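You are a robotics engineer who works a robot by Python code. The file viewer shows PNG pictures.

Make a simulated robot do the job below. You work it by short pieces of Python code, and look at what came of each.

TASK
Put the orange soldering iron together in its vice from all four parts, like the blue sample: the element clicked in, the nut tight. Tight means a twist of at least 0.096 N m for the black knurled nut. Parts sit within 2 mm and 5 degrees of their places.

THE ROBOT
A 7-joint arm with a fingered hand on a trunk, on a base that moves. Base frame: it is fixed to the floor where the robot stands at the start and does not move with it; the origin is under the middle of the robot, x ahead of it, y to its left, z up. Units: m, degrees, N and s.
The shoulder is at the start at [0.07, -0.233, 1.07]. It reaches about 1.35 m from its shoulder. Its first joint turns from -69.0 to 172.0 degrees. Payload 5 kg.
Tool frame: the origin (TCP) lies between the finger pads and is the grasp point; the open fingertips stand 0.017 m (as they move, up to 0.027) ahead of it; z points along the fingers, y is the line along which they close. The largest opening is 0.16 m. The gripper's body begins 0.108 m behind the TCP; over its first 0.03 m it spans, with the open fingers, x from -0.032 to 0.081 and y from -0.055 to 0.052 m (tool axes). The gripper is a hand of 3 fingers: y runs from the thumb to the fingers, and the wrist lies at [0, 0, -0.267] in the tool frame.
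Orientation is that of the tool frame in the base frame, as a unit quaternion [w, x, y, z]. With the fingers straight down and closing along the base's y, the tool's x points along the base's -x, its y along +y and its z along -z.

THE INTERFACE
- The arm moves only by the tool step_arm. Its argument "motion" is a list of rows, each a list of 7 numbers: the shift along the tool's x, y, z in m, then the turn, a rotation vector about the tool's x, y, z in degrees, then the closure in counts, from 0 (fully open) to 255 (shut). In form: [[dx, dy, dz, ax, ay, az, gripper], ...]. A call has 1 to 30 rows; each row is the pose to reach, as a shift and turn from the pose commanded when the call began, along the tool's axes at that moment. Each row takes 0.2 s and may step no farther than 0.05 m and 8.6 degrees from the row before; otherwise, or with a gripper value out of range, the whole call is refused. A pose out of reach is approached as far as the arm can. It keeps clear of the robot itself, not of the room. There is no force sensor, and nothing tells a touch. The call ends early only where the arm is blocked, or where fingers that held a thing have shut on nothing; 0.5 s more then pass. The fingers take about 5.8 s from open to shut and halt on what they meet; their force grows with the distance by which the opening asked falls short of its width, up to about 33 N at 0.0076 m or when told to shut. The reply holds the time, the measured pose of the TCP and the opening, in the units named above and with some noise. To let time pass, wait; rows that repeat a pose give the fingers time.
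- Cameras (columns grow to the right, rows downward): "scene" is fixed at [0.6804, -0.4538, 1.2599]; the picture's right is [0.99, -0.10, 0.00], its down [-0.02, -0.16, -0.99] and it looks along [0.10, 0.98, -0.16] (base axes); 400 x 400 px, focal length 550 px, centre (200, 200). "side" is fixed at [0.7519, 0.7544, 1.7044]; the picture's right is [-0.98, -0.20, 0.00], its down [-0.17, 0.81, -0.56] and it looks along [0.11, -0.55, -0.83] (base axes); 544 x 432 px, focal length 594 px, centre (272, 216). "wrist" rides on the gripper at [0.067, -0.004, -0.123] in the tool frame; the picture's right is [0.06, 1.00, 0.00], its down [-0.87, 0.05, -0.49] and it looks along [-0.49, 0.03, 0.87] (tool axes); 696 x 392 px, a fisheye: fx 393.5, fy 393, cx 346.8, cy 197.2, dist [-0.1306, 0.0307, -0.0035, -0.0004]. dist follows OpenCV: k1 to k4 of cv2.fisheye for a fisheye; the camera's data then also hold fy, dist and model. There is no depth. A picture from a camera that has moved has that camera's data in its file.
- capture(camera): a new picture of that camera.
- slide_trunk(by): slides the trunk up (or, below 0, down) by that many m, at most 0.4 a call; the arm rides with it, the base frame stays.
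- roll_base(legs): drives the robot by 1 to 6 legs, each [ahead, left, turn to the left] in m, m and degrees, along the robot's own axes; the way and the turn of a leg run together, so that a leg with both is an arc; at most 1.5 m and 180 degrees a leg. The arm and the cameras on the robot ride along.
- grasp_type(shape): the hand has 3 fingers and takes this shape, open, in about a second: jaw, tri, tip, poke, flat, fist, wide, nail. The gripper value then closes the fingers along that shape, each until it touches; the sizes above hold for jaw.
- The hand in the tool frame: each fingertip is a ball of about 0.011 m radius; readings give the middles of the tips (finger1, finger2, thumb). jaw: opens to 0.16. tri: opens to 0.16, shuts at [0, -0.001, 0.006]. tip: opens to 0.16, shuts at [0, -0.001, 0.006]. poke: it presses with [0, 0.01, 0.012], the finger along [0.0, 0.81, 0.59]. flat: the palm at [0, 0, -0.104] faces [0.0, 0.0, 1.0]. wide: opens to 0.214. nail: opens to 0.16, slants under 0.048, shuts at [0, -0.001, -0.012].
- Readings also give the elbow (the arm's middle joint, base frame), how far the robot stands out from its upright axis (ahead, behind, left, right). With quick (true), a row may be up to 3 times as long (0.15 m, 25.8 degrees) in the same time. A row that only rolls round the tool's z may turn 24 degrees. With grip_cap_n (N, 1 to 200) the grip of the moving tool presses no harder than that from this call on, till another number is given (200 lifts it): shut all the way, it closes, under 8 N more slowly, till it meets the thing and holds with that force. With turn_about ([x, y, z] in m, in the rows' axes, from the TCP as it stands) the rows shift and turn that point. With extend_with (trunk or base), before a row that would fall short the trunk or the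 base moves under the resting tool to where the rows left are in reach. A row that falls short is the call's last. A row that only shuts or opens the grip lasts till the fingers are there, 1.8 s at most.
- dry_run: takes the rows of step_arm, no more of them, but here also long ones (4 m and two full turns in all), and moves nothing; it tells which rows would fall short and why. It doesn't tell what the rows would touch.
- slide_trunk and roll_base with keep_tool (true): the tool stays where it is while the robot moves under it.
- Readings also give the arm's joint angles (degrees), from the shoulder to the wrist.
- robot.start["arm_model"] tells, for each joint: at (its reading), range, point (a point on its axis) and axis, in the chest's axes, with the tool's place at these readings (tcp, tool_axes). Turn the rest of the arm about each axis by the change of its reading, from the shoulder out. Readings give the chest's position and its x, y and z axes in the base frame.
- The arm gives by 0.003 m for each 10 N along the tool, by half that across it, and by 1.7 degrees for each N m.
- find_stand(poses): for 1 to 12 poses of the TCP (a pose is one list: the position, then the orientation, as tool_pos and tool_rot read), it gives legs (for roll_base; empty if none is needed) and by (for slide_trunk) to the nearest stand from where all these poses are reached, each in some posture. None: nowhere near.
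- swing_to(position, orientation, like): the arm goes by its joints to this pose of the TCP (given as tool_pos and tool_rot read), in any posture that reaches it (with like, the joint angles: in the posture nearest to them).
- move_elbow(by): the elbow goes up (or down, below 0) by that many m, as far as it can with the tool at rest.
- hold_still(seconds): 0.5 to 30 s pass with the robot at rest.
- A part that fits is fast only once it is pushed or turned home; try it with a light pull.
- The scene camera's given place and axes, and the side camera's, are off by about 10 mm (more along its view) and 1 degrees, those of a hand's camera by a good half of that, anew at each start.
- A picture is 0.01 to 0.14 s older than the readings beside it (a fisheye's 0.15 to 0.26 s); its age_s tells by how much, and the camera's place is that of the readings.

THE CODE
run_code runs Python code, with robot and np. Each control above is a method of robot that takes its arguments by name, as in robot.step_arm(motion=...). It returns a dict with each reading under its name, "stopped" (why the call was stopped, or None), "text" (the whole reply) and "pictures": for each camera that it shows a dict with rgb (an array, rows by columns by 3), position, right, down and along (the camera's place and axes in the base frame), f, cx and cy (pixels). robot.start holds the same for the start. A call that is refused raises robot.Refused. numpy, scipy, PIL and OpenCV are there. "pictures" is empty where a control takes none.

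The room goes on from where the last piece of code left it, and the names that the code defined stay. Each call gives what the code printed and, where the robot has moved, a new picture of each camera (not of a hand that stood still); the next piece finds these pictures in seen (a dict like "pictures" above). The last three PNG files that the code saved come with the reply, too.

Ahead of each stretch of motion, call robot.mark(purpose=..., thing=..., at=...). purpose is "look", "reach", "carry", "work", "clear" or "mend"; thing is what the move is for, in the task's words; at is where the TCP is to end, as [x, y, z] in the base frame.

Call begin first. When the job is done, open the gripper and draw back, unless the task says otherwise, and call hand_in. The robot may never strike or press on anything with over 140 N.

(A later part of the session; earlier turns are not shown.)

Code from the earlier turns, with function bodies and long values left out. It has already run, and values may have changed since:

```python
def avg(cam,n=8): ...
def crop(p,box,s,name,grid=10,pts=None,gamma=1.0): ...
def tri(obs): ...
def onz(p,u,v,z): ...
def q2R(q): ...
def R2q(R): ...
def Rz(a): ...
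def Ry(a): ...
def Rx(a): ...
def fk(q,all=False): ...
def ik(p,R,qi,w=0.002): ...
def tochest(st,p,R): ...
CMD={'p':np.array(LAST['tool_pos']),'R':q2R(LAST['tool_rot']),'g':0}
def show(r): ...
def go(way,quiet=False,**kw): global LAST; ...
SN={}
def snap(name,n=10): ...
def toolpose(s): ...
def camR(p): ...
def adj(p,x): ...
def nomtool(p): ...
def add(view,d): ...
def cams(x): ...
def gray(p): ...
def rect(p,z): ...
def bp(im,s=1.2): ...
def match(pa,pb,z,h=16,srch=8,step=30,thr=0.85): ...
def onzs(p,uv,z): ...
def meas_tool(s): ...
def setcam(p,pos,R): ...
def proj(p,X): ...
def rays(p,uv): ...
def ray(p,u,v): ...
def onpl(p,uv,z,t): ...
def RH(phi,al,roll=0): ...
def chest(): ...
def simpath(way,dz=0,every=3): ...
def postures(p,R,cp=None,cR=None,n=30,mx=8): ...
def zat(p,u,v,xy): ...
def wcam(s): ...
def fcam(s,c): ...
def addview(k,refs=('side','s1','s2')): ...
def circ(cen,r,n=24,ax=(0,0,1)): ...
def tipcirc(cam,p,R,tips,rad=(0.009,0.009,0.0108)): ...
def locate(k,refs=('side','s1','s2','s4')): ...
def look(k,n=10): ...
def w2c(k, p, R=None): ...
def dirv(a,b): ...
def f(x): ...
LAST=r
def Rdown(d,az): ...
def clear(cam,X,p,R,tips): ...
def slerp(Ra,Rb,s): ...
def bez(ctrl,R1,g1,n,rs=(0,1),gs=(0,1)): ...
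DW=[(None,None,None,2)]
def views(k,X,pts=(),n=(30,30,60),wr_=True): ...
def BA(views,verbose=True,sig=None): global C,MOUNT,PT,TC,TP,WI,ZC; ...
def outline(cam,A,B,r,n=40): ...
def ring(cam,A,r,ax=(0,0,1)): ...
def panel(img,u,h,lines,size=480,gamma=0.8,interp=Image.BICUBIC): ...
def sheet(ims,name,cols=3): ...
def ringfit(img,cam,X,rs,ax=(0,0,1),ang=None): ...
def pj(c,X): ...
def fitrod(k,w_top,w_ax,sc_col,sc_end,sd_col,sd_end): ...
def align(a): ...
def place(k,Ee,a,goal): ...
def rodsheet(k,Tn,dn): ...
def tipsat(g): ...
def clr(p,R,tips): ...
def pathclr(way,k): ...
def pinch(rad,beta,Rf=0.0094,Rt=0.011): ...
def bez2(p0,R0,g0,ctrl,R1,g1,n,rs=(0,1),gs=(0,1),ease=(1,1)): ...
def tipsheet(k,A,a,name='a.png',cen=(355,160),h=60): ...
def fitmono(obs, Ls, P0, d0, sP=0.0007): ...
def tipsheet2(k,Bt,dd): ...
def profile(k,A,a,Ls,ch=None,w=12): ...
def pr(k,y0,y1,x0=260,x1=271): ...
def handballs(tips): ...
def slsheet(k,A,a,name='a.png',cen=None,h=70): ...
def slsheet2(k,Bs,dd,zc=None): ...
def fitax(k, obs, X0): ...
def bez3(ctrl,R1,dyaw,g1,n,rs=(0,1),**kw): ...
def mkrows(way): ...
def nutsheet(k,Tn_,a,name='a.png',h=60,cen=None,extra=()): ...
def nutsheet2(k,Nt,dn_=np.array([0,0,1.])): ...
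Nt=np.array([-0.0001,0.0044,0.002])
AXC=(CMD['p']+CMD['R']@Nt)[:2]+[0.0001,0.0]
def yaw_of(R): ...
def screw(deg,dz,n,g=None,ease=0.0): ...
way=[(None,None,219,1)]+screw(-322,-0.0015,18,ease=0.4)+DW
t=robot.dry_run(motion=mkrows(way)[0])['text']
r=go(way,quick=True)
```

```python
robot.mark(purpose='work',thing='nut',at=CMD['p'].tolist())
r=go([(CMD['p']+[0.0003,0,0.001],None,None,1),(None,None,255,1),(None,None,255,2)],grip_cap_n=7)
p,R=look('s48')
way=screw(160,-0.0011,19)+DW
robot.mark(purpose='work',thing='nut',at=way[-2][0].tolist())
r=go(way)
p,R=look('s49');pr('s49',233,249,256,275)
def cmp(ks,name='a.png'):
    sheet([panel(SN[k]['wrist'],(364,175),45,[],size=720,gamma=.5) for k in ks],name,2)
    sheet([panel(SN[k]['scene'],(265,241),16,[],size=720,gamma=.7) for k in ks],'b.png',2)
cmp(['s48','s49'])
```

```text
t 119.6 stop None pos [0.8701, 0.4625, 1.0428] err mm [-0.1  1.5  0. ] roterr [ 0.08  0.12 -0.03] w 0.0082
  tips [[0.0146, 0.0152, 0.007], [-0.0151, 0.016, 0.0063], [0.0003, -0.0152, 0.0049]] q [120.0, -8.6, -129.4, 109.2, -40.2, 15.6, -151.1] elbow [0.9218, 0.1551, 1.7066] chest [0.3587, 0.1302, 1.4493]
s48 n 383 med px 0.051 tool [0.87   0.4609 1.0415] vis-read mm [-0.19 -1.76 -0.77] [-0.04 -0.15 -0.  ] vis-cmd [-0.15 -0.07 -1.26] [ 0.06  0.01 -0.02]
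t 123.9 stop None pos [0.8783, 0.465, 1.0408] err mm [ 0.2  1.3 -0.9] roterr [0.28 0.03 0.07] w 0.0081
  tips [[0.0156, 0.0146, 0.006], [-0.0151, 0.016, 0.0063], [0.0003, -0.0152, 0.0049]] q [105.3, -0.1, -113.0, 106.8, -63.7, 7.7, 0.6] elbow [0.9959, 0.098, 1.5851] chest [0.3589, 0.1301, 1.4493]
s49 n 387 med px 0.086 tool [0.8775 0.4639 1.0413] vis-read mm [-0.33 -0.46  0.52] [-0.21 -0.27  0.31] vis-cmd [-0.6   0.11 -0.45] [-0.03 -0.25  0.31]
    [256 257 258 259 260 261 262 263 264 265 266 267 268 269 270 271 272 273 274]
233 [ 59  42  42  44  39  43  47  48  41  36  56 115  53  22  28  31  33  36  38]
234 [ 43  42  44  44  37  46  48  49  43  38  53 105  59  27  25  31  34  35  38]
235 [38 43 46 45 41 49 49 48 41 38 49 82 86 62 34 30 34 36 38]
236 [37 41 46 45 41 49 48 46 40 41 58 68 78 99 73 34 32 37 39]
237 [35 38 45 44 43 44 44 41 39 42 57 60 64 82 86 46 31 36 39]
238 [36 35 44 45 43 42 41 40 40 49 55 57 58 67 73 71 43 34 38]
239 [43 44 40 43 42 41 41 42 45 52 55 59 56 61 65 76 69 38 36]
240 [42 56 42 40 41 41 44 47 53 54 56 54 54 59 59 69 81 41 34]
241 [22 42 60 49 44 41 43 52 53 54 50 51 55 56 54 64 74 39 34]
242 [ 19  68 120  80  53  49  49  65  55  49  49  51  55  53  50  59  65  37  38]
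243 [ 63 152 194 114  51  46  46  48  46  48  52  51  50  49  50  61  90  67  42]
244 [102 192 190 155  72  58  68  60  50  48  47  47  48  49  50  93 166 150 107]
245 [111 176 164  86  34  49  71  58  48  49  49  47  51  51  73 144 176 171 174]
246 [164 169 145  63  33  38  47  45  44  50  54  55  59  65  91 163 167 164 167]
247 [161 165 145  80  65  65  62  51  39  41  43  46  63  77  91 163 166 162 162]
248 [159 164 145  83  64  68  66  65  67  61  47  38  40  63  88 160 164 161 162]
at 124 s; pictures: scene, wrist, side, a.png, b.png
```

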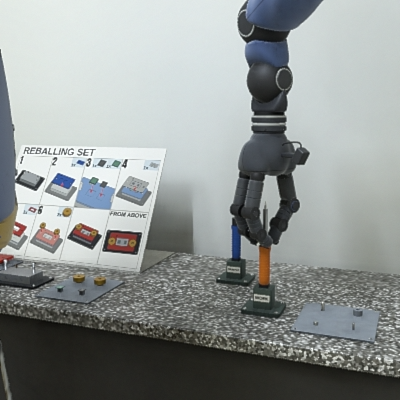

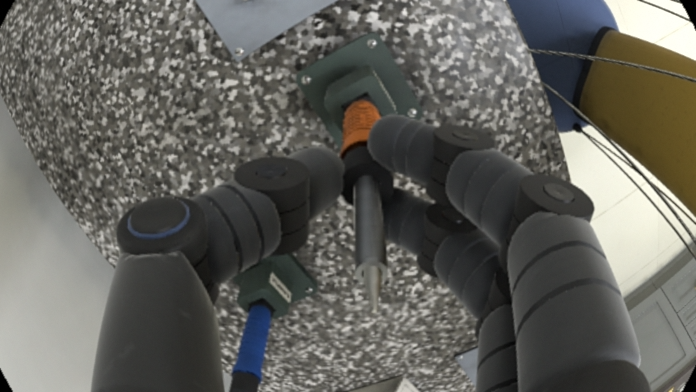

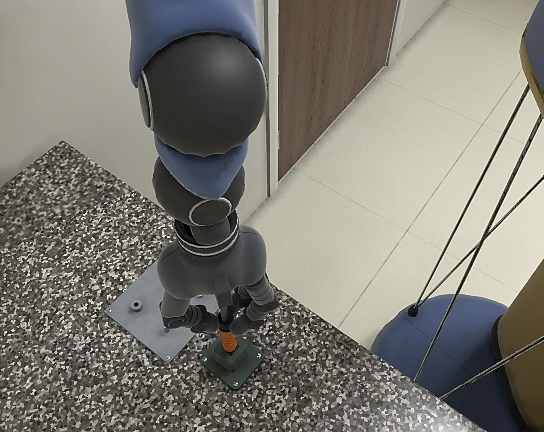

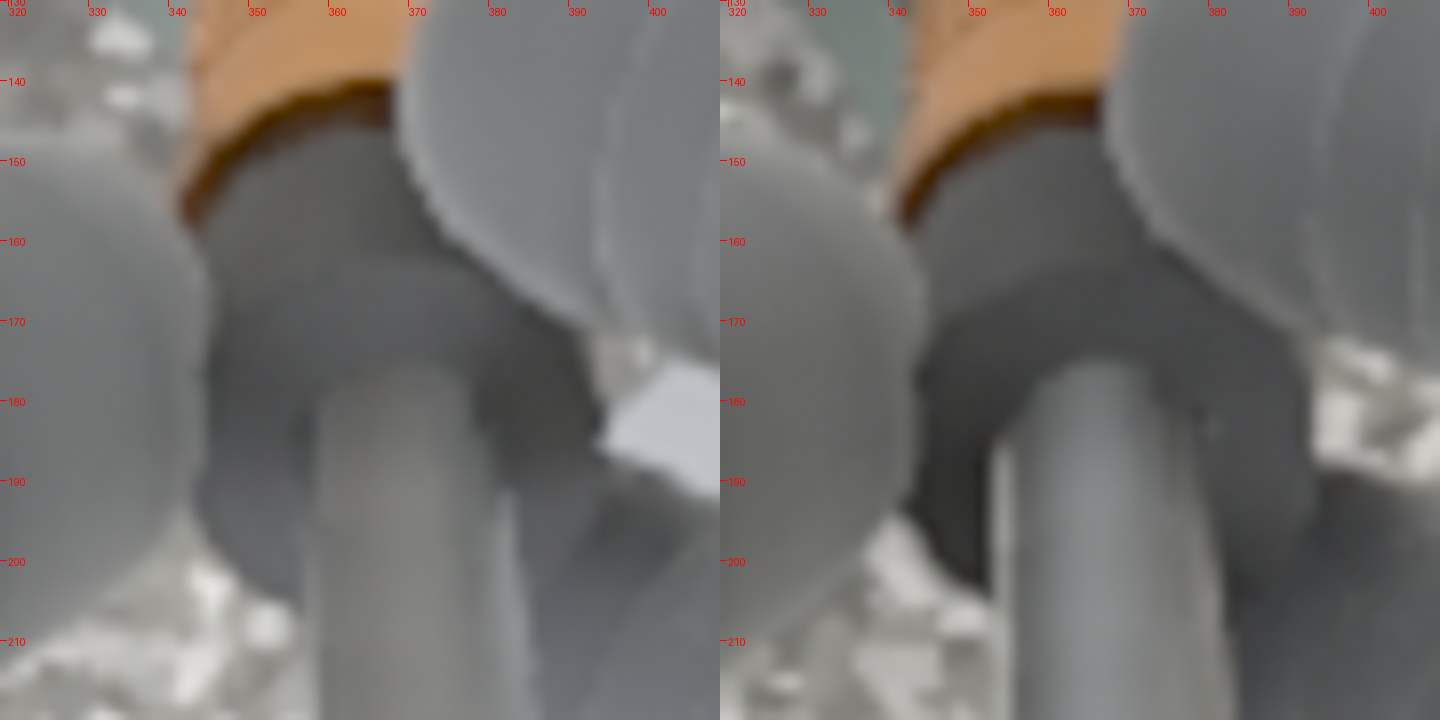

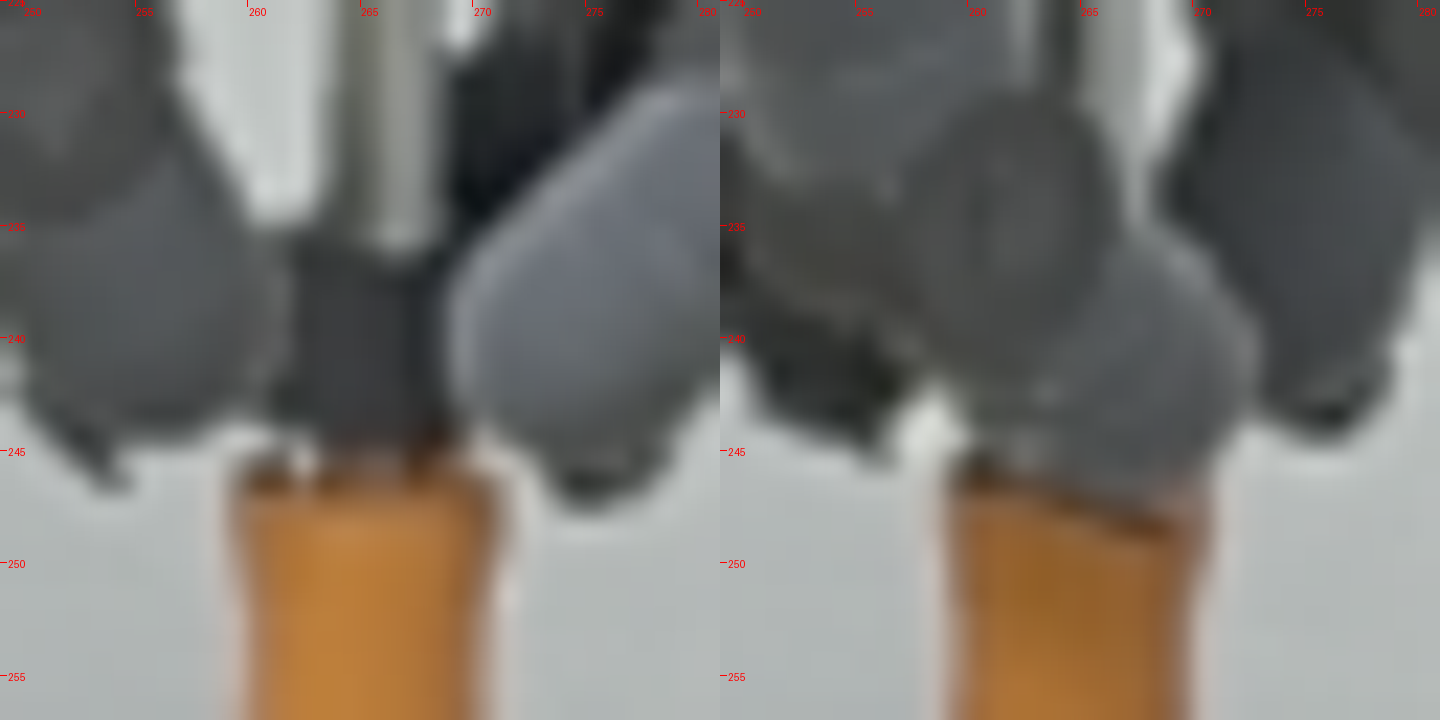

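```python
way=screw(162,-0.0006,19)+DW
robot.mark(purpose='work',thing='nut',at=way[-2][0].tolist())
r=go(way)
p,R=look('s50');pr('s50',233,249,256,275);cmp(['s46','s50'])
```

```text
t 128.3 stop None pos [0.8722, 0.4597, 1.0404] err mm [ 1.   1.2 -0.7] roterr [ 0.17 -0.2  -0.02] w 0.0085
  tips [[0.0156, 0.0146, 0.006], [-0.0151, 0.016, 0.0063], [0.0003, -0.0152, 0.0049]] q [100.4, 1.6, -107.3, 106.9, -71.0, 4.8, 161.4] elbow [1.0109, 0.0845, 1.5368] chest [0.3591, 0.1298, 1.4489]
s50 n 408 med px 0.073 tool [0.8708 0.4589 1.0398] vis-read mm [-0.97 -0.69 -0.54] [-0.03 -0.07  0.44] vis-cmd [-0.38  0.48 -1.35] [ 0.14 -0.24  0.42]
    [256 257 258 259 260 261 262 263 264 265 266 267 268 269 270 271 272 273 274]
233 [ 30  29  42  45  45  48  47  44  44  61  83  93  81 151 167 164 107  45  36]
234 [ 30  31  39  44  45  45  44  43  51  59  78  86 108 163 167 144  68  38  45]
235 [ 30  29  35  44  45  43  43  51  82  66  76  75  95 124 147 103  46  37  44]
236 [37 35 34 42 44 42 44 55 77 74 76 57 47 51 63 49 37 38 41]
237 [49 50 46 47 43 43 49 57 69 79 45 28 24 20 22 35 36 39 41]
238 [46 47 47 48 50 53 56 55 69 95 39 17 19 20 26 36 36 38 43]
239 [46 47 47 49 51 52 54 56 63 82 37 19 21 21 27 34 35 38 42]
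240 [46 47 46 47 50 52 53 56 60 75 52 25 22 23 30 34 33 37 40]
241 [47 47 47 48 48 50 53 53 59 76 55 26 21 23 28 31 31 35 40]
242 [49 47 47 47 48 49 51 52 61 82 57 27 22 22 32 59 32 31 37]
243 [ 50  48  46  47  48  47  50  57  67  76  36  21  21  18  66 150  84  35  36]
244 [ 52  50  50  47  48  47  54  63  73  57  25  21  23  19  87 193 157  65  35]
245 [ 52  55  66  52  51  50  61  71  60  32  28  31  34  34 103 184 166  75  26]
246 [ 33  43  69  52  46  57  70  61  39  43  62  61  45  30  61 137 171 131  93]
247 [ 23  26  35  33  34  50  56  57  53  54  56  55  56  59  72 127 167 166 167]
248 [ 67  63  57  31  31  42  53  62  66  67  69  72  75  74  83 137 163 163 163]
at 128 s; pictures: scene, wrist, side, a.png, b.png
```

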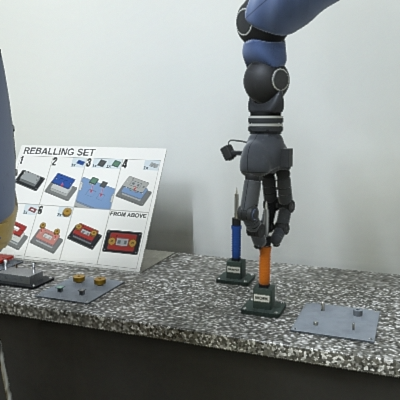

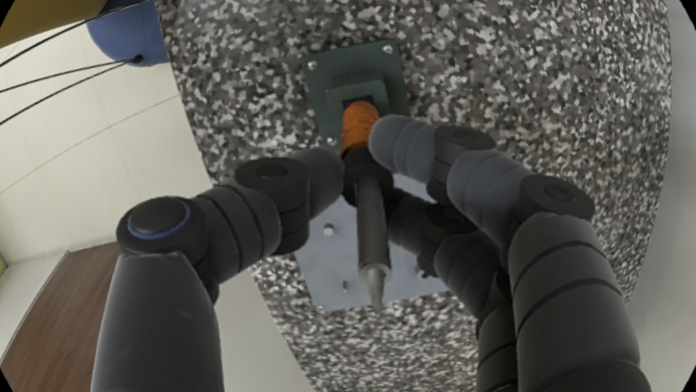

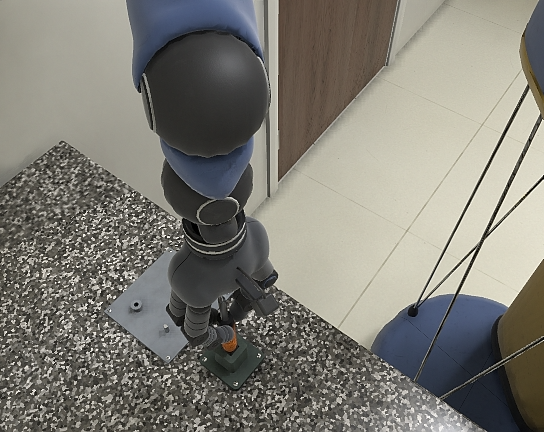

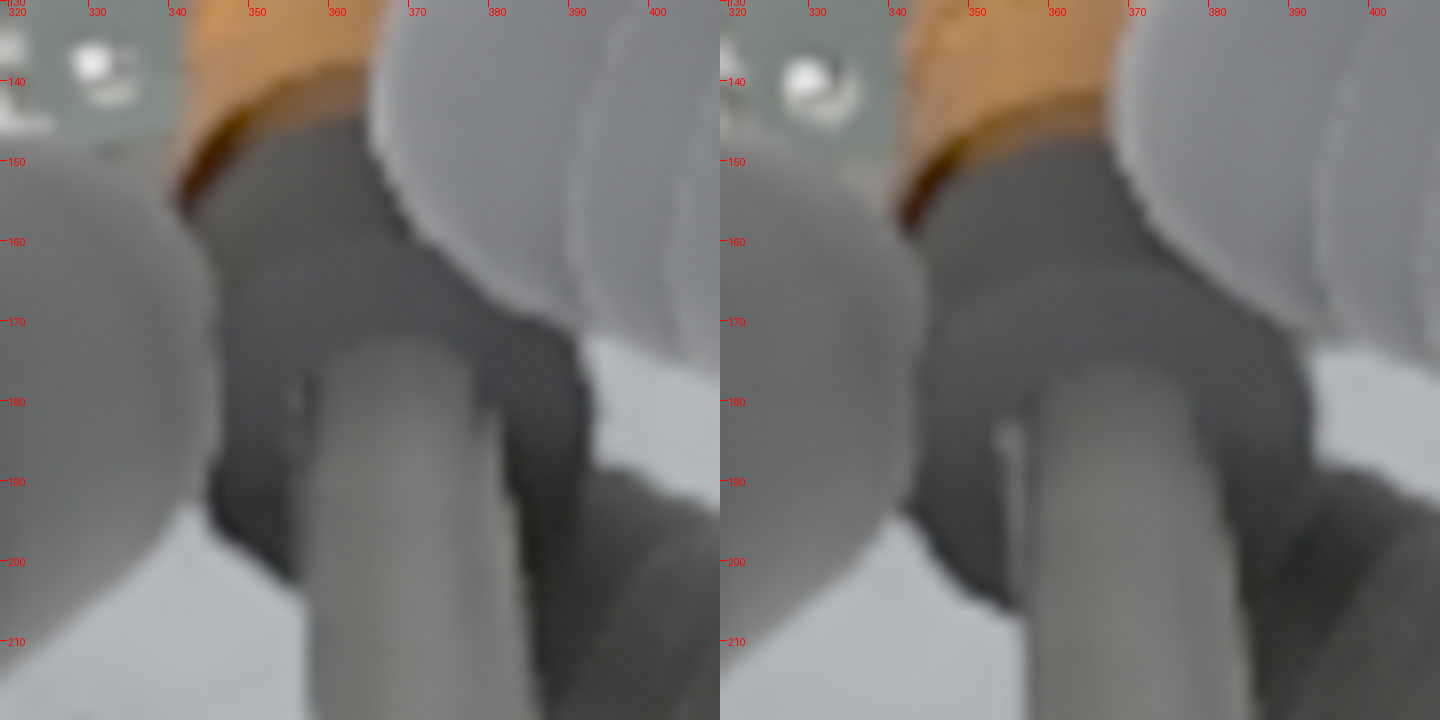

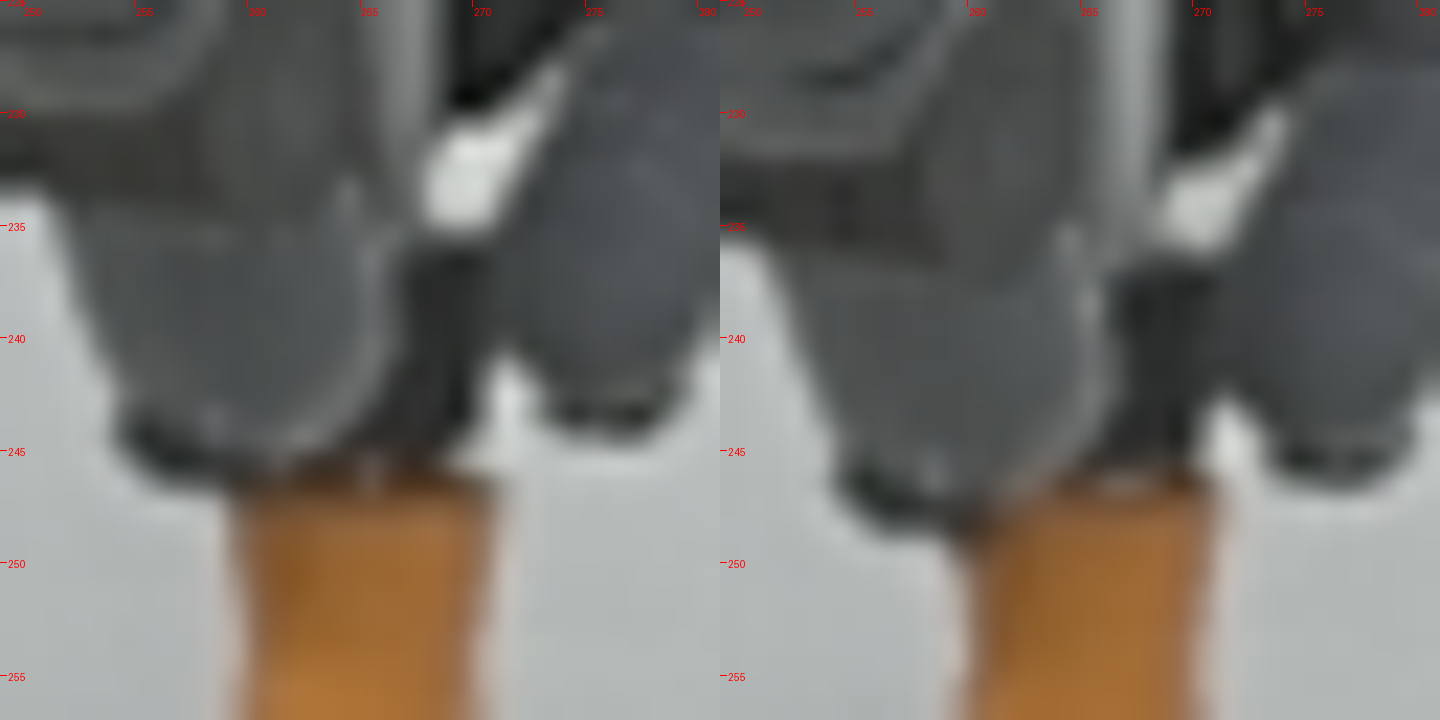

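```python
import inspect
print(CMD, DW)
print({k:v for k,v in LAST.items() if k not in('pictures',)})
way=[(None,None,219,1)]+screw(-322,0,18,ease=0.4)+DW
rows=mkrows(way)
print(np.round(np.array(rows[0] if isinstance(rows,tuple) else rows),4))
```

```text
{'p': array([0.8712, 0.4585, 1.0411]), 'R': array([[-0.7424,  0.67  , -0.0017],
       [ 0.67  ,  0.7423, -0.0037],
       [-0.0012, -0.0039, -1.    ]]), 'g': 255} [(None, None, None, 2)]
{'stopped': None, 'text': "time_s: 128.3\ntool_pos: [0.8722, 0.4597, 1.0404]\ntool_rot: [0.001, 0.359, 0.933, 0.0]\nwidth: 0.0085\nshape: tip\nfingertips: [[0.0156, 0.0146, 0.006], [-0.0151, 0.016, 0.0063], [0.0003, -0.0152, 0.0049]]\njoint angles: [100.4, 1.6, -107.3, 106.9, -71.0, 4.8, 161.4]\nelbow: [1.0109, 0.0845, 1.5368]\njoints allow a turn about the tool's z of: [10.0, -320.0]\ntrunk travel left (down, up): [-0.84, 0.1]\nrobot x, y, heading: [0.3477, 0.1259, 14.8]\nstands out: [0.712, 0.28, 0.28, 0.314]\nchest position: [0.3591, 0.1298, 1.4489]\nchest axes: [[0.9668, 0.2553, -0.0047], [-0.2553, 0.9669, 0.0011], [0.0048, 0.0002, 1.0]]", 'time_s': 128.3, 'tool_pos': [0.8722, 0.4597, 1.0404], 'tool_rot': [0.001, 0.359, 0.933, 0.0], 'width': 0.0085, 'shape': 'tip', 'fingertips': [[0.0156, 0.0146, 0.006], [-0.0151, 0.016, 0.0063], [0.0003, -0.0152, 0.0049]], 'joint angles': [100.4, 1.6, -107.3, 106.9, -71.0, 4.8, 161.4], 'elbow': [1.0109, 0.0845, 1.5368], "joints allow a turn about the tool's z of": [10.0, -320.0], 'trunk travel left (down, up)': [-0.84, 0.1], 'robot x, y, heading': [0.3477, 0.1259, 14.8], 'stands out': [0.712, 0.28, 0.28, 0.314], 'chest position': [0.3591, 0.1298, 1.4489], 'chest axes': [[0.9668, 0.2553, -0.0047], [-0.2553, 0.9669, 0.0011], [0.0048, 0.0002, 1.0]]}
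[[   0.        0.        0.        0.        0.        0.      219.    ]
 [  -0.0009    0.0001    0.       -0.0148   -0.0461  -11.8817  219.    ]
 [  -0.0019    0.0004    0.       -0.0323   -0.1004  -25.8835  219.    ]
 [  -0.003     0.001    -0.       -0.0522   -0.162   -41.7404  219.    ]
 [  -0.0038    0.0021   -0.       -0.074    -0.2297  -59.1874  219.    ]
 [  -0.0044    0.0034   -0.       -0.0974   -0.3025  -77.9596  219.    ]
 [  -0.0045    0.0049   -0.       -0.1222   -0.3795  -97.7918  219.    ]
 [  -0.004     0.0064   -0.       -0.148    -0.4596 -118.419   219.    ]
 [  -0.003     0.0077   -0.       -0.1744   -0.5417 -139.5763  219.    ]
 [  -0.0016    0.0085   -0.       -0.2012   -0.6248 -160.9987  219.    ]
 [  -0.        0.0088   -0.       -0.228    -0.7079 -182.421   219.    ]
 [   0.0016    0.0085   -0.       -0.2544   -0.7901 -203.5783  219.    ]
 [   0.0029    0.0076   -0.       -0.2802   -0.8701 -224.2055  219.    ]
 [   0.0038    0.0064   -0.       -0.305    -0.9471 -244.0378  219.    ]
 [   0.0042    0.005    -0.       -0.3285   -1.0199 -262.8099  219.    ]
 [   0.0042    0.0037   -0.       -0.3503   -1.0876 -280.2569  219.    ]
 [   0.0039    0.0026   -0.       -0.3701   -1.1492 -296.1139  219.    ]
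 [   0.0033    0.0016   -0.       -0.3876   -1.2035 -310.1157  219.    ]
 [   0.0027    0.001    -0.       -0.4024   -1.2496 -321.9973  219.    ]
 [   0.0027    0.001    -0.       -0.4024   -1.2496 -321.9973  219.    ]
 [   0.0027    0.001    -0.       -0.4024   -1.2496 -321.9973  219.    ]]
at 128 s; pictures: none, as the robot has not moved
```

```python
way=[(None,None,219,1)]+screw(-322,0,18,ease=0.4)+DW
rows,_=mkrows(way)
d=robot.dry_run(motion=rows);print(d['text'])
robot.mark(purpose='work',thing='black knurled nut',at=[float(x) for x in way[-2][0]])
r=go(way,quick=True)
look('s51')
pr('s47',233,249,256,275)
pr('s51',233,249,256,275)
cmp(['s47','s51'])
```

```text
every row is in reach
fingertips at the last pose, as now bent (base frame): [[0.881, 0.479, 1.035], [0.889, 0.45, 1.035], [0.856, 0.459, 1.036]]
t 133.6 stop None pos [0.8697, 0.4609, 1.0405] err mm [-0.2 -0.1 -0.6] roterr [0.17 0.04 0.21] w 0.0224
  tips [[0.0147, 0.0218, 0.0064], [-0.0151, 0.0223, 0.0065], [0.0001, -0.0225, 0.0046]] q [118.8, -7.9, -128.1, 109.1, -42.2, 14.9, -151.8] elbow [0.9297, 0.1489, 1.697] chest [0.3589, 0.1301, 1.4489]
s51 n 375 med px 0.058 tool [0.8694 0.4619 1.0406] vis-read mm [-0.49  0.45  0.31] [-0.12 -0.03 -0.02] vis-cmd [-0.45  0.9  -0.47] [0.02 0.01 0.12]
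    [256 257 258 259 260 261 262 263 264 265 266 267 268 269 270 271 272 273 274]
233 [175 172 171 175 177 181 171  75  71 101 112  88  32  22  27  30  28  27  27]
234 [175 175 175 177 163 138 110  54  72 100 112  83  32  23  28  28  26  25  51]
235 [159 180 178 141  82  59  49  43  76 104 113  74  31  29  32  22  21  44  96]
236 [132 183 183 115  39  30  41  38  46  59  59  38  26  26  31  15  25  71  99]
237 [ 88 173 188 115  39  27  37  38  36  37  34  32  28  26  31  15  49  97  92]
238 [ 73 163 191 106  31  27  36  39  39  38  36  34  30  26  31  33  88  94  81]
239 [ 66 149 192 107  31  28  37  39  40  38  35  33  30  26  33  36  92  85  76]
240 [ 59 139 191 107  32  29  37  39  39  38  36  33  29  27  35  35  84  78  72]
241 [ 76 175 194 106  32  30  37  39  39  38  36  34  30  28  31  32  84  74  67]
242 [ 95 181 190 102  29  28  37  38  38  38  35  33  29  24  23  21  68  70  63]
243 [148 180 182 112  45  28  35  38  38  37  33  31  27  38  56  51  62  75  58]
244 [172 175 181 162  92  40  34  35  39  39  37  31  40  92 138 138 133 132  82]
245 [169 170 176 123  65  40  25  29  54  67  64  53  62 102 147 175 174 172 148]
246 [163 169 161  78  41  48  37  42  58  75  67  62  57  55  85 159 168 169 172]
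247 [163 166 148  87  75  85  78  80  84  85  80  79  73  65  89 162 165 164 167]
248 [162 164 146  91  79  87  98 100 100  98  93  90  83  70  92 162 165 163 163]
    [256 257 258 259 260 261 262 263 264 265 266 267 268 269 270 271 272 273 274]
233 [173 168 169 173 175 179 151  71  78 108 111  93  35  25  31  29  30  30  32]
234 [173 170 171 177 178 181 152  70  76 105 108  88  33  22  28  27  24  26  53]
235 [173 174 175 174 134 101  83  50  77 105 105  86  45  35  27  20  22  55 104]
236 [154 176 174 127  65  45  44  43  78  96  91  77  50  48  35  17  50 101 104]
237 [127 176 179 120  42  30  39  39  49  54  52  47  36  29  20  31  87 104  89]
238 [ 94 181 181 123  45  29  37  38  38  37  35  32  27  23  19  44 100  91  80]
239 [ 87 184 183 125  46  30  37  38  39  39  36  34  28  25  30  63  99  82  76]
240 [ 89 183 184 124  45  30  37  39  40  39  37  33  28  24  29  57  91  77  74]
241 [112 180 182 101  33  30  37  38  39  38  36  33  28  24  36  76  88  73  71]
242 [147 178 180  98  31  31  38  39  39  38  36  33  29  24  24  56  84  71  66]
243 [171 175 177 102  33  30  37  39  40  39  36  34  28  23  35  65  89  65  60]
244 [171 172 176 123  46  29  36  38  38  37  34  31  24  38 102 155 160  93  56]
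245 [165 168 159 116  49  35  34  39  37  35  36  40  31  57 140 178 175 148 104]
246 [163 167 146  75  41  51  46  60  55  56  67  79  54  44  85 157 168 169 169]
247 [162 167 147  87  74  86  77  81  85  85  85  80  70  61  87 159 165 165 170]
248 [161 164 147  89  79  89  97 100 100  98  94  89  83  71  89 160 164 163 163]
at 134 s; pictures: scene, wrist, side, a.png, b.png
```

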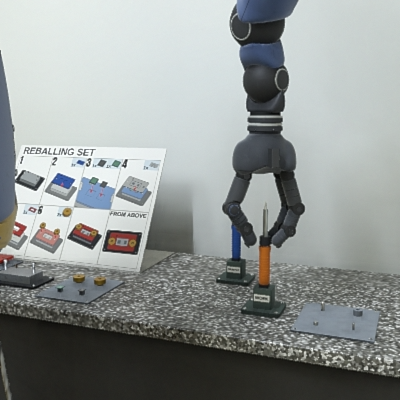

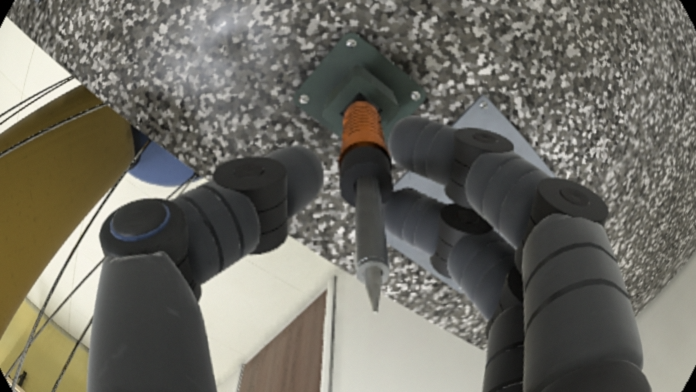

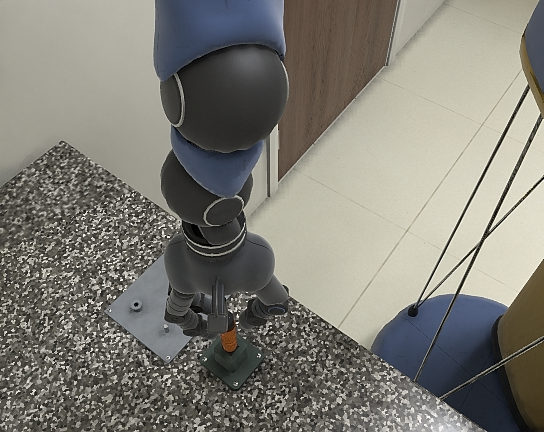

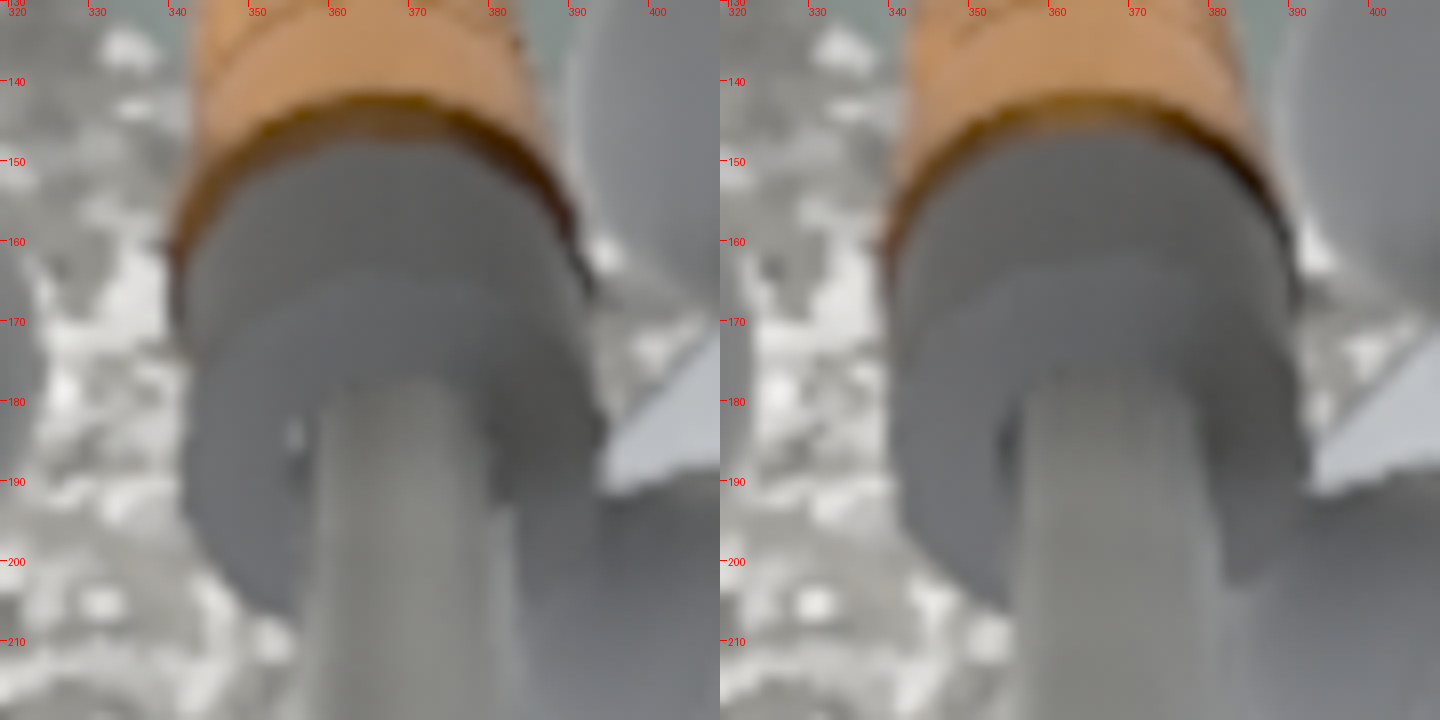

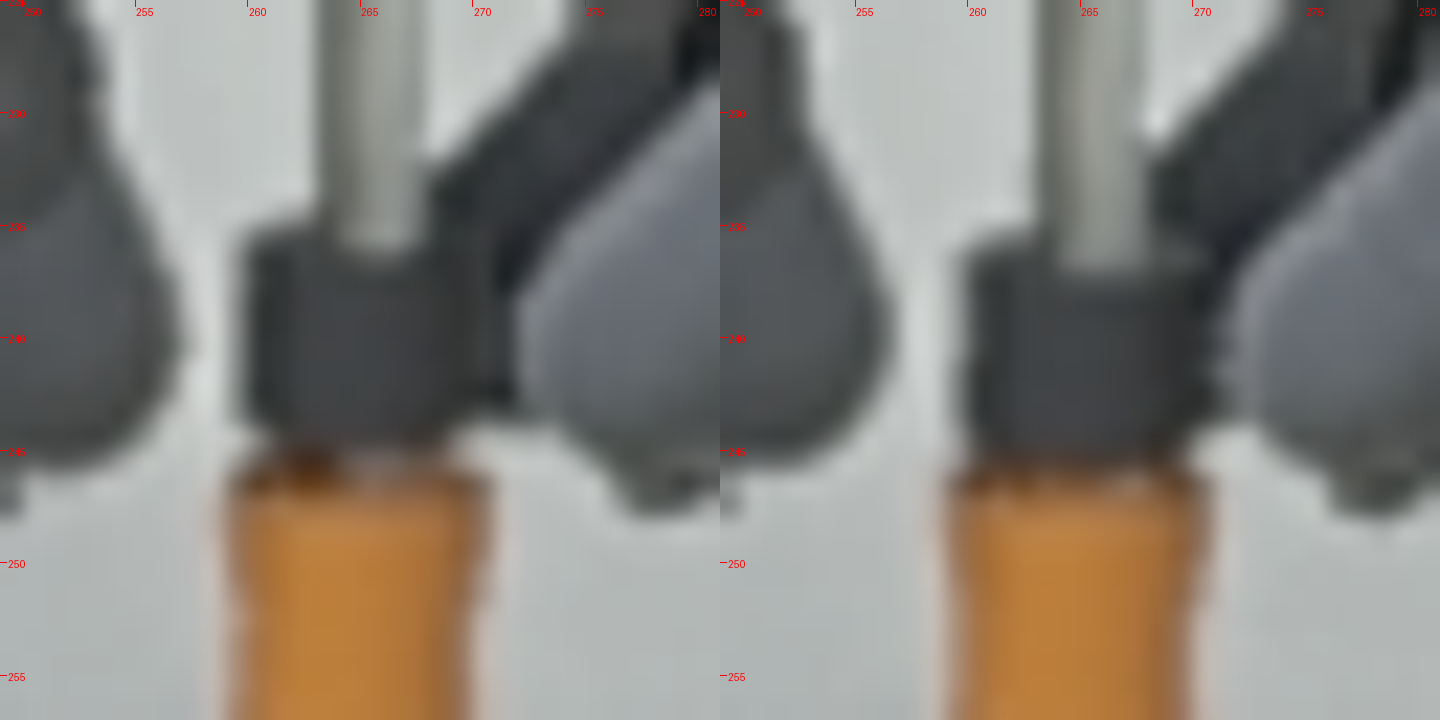

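```python
way=screw(200,-0.0007,24)
robot.mark(purpose='work',thing='black knurled nut',at=[float(x) for x in way[-1][0]])
full=[(None,None,255,1),(None,None,255,2)]+way+DW
rows,_=mkrows(full);print(len(rows),robot.dry_run(motion=rows)['text'])
r=go(full,grip_cap_n=9)
look('s52')
pr('s52',233,249,256,275)
cmp(['s51','s52'])
```

```text
29 every row is in reach
fingertips at the last pose, as now bent (base frame): [[0.855, 0.451, 1.034], [0.86, 0.48, 1.034], [0.902, 0.458, 1.035]]
t 140.4 stop None pos [0.8792, 0.4624, 1.0404] err mm [0.7 1.6 0. ] roterr [0.2  0.13 0.25] w 0.0078
  tips [[0.0151, 0.0137, 0.0057], [-0.0153, 0.0146, 0.0059], [-0.0001, -0.0147, 0.005]] q [100.6, 1.7, -107.7, 106.2, -70.5, 5.0, 38.3] elbow [1.0083, 0.0802, 1.5417] chest [0.3584, 0.1288, 1.4489]
s52 n 536 med px 0.088 tool [0.8792 0.4611 1.0402] vis-read mm [ 0.13 -1.07  0.15] [-0.12 -0.01 -0.06] vis-cmd [ 0.61  0.37 -0.17] [0.02 0.09 0.2 ]
    [256 257 258 259 260 261 262 263 264 265 266 267 268 269 270 271 272 273 274]
233 [ 71  73  83  88  58  53  89  59  38  61  72  81 149 173 173 171 117  79  71]
234 [ 68  66  72 100  97  61  40  29  35  59  72  77 142 176 175 138  86  71  69]
235 [ 67  64  67  79  83  90  79  43  32  57  71  64 113 152 153 100  73  70  69]
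236 [ 63  63  75  72  72  93 102  80  48  58  71  52  51  67  88  77  70  69  68]
237 [61 71 72 67 71 82 84 93 88 51 44 38 31 30 56 73 68 66 66]
238 [67 70 67 65 76 75 73 78 89 66 32 24 22 18 41 68 64 62 63]
239 [66 66 64 69 76 71 70 68 76 84 39 22 21 21 48 64 60 59 59]
240 [60 59 65 75 72 69 67 63 67 73 38 24 22 22 49 62 57 56 56]
241 [56 59 72 71 68 66 63 60 61 64 45 27 22 23 45 58 53 52 51]
242 [61 67 66 63 63 60 59 57 55 59 45 27 23 20 38 61 48 45 47]
243 [ 62  61  59  58  57  56  56  53  53  64  53  29  23  17  49 114  60  35  38]
244 [ 58  57  57  54  53  52  52  48  55  63  36  25  24  16  79 182 120  73  45]
245 [ 87  56  54  53  49  46  49  55  62  42  26  22  22  14  76 187 190 163 111]
246 [110  59  51  54  50  49  56  69  66  51  49  26  20  19  42 119 181 175 172]
247 [145  97  62  47  53  60  61  68  71  75  76  56  56  64  70 114 172 168 165]
248 [163 162 139  74  40  58  60  62  65  67  68  68  70  70  71 119 169 167 162]
at 140 s; pictures: scene, wrist, side, a.png, b.png
```

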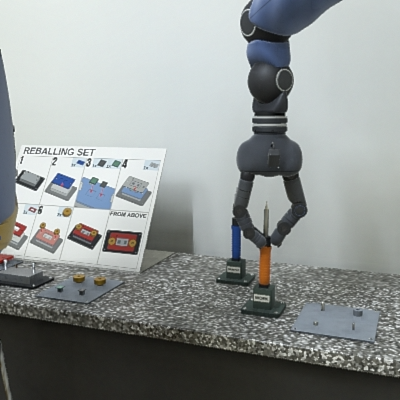

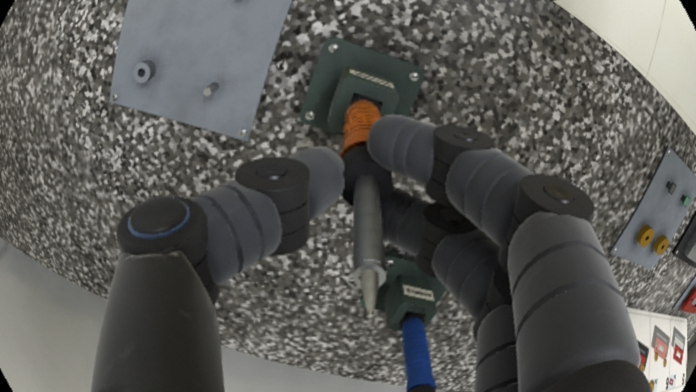

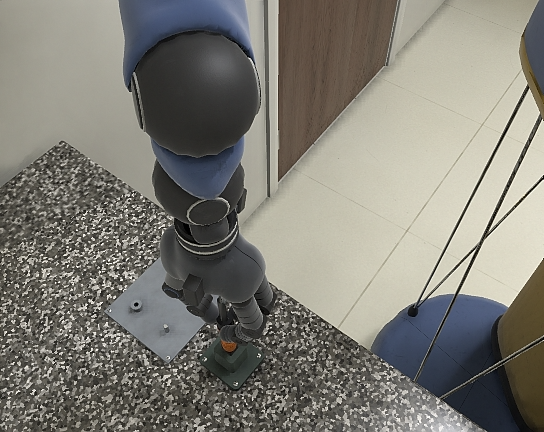

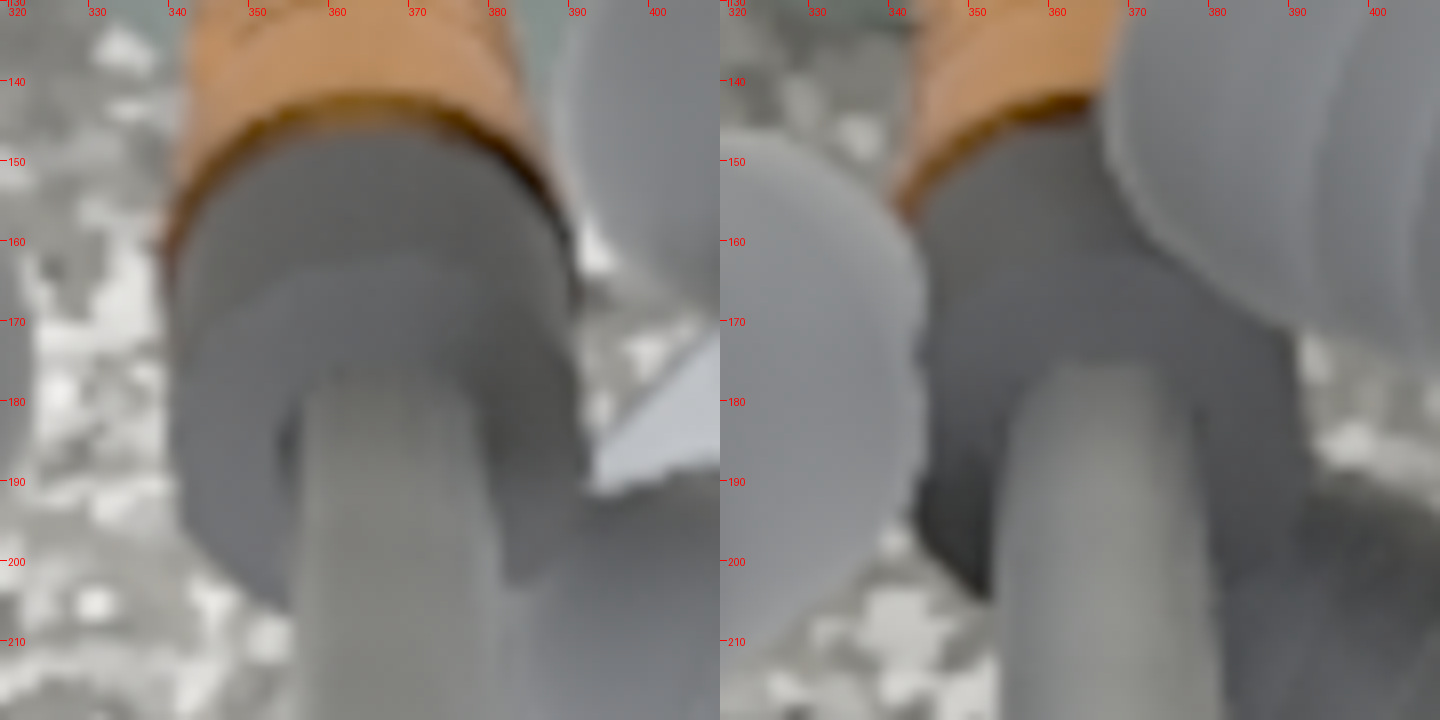

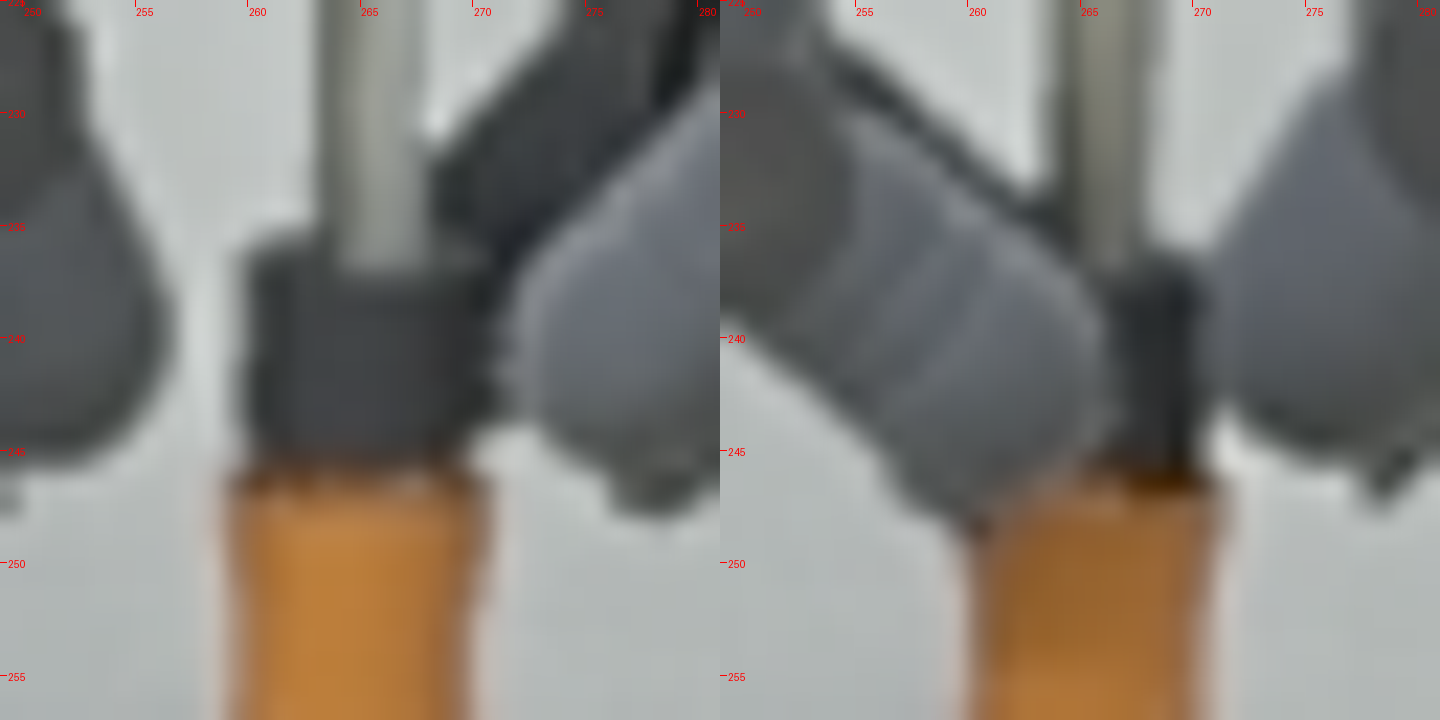

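```python
way=screw(105,-0.0003,13)
robot.mark(purpose='work',thing='black knurled nut',at=[float(x) for x in way[-1][0]])
rows,_=mkrows(way+DW);print(len(rows),robot.dry_run(motion=rows)['text'])
r=go(way+DW)
look('s53')
pr('s53',233,249,256,275)
cmp(['s52','s53'])
```

```text
15 every row is in reach
fingertips at the last pose, as now bent (base frame): [[0.865, 0.478, 1.034], [0.893, 0.466, 1.034], [0.866, 0.445, 1.035]]
t 143.4 stop None pos [0.8732, 0.4597, 1.0397] err mm [ 0.9  2.  -0.4] roterr [-0.22  0.07 -0.  ] w 0.0078
  tips [[0.0151, 0.0137, 0.0057], [-0.0153, 0.0146, 0.0059], [-0.0001, -0.0147, 0.005]] q [100.1, 1.5, -107.3, 106.5, -71.4, 5.0, 144.0] elbow [1.0077, 0.0847, 1.5404] chest [0.359, 0.1297, 1.451]
s53 n 410 med px 0.064 tool [0.8725 0.4578 1.0391] vis-read mm [ 0.04 -1.56  0.12] [ 0.28 -0.16  0.56] vis-cmd [ 0.23  0.08 -1.05] [ 0.03 -0.07  0.57]
    [256 257 258 259 260 261 262 263 264 265 266 267 268 269 270 271 272 273 274]
233 [ 36  33  35  44  35  35  34  32  28  31  50  51  83 163 114  50  35  35  37]
234 [ 31  30  29  33  31  31  30  30  30  30  50  52  89 179  98  50  43  40  40]
235 [ 29  29  29  28  29  29  30  29  28  29  48  55  83 162  82  38  38  38  38]
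236 [ 30  29  29  30  30  29  29  28  29  29  42  57  73 103  61  35  35  36  37]
237 [48 41 42 40 40 39 38 36 35 33 38 58 76 63 48 34 33 35 36]
238 [64 52 50 51 52 51 50 47 47 45 46 58 74 45 30 32 34 34 36]
239 [66 54 50 49 48 47 46 44 44 48 53 62 72 46 28 31 33 33 36]
240 [70 57 51 49 47 46 46 44 44 47 52 61 67 45 29 29 31 32 34]
241 [73 59 52 50 48 46 46 44 44 47 51 57 63 49 31 27 30 30 34]
242 [77 61 52 50 49 46 46 44 45 46 50 54 61 43 29 26 27 29 32]
243 [73 63 53 52 50 47 46 46 45 47 48 56 66 43 41 54 32 30 33]
244 [ 63  62  54  52  51  48  47  47  44  45  49  62  65  42  87 123  55  30  41]
245 [126  91  59  54  52  50  47  46  45  47  57  69  48  31  84 120  58  22  22]
246 [165 132  58  48  53  54  39  33  43  52  65  70  39  23  56 115 112  90  72]
247 [162 124  46  26  34  34  31  26  36  54  70  61  53  49  76 129 163 168 170]
248 [158 131  61  23  26  27  30  30  29  49  77  72  69  62  78 133 161 161 162]
at 143 s; pictures: scene, wrist, side, a.png, b.png
```

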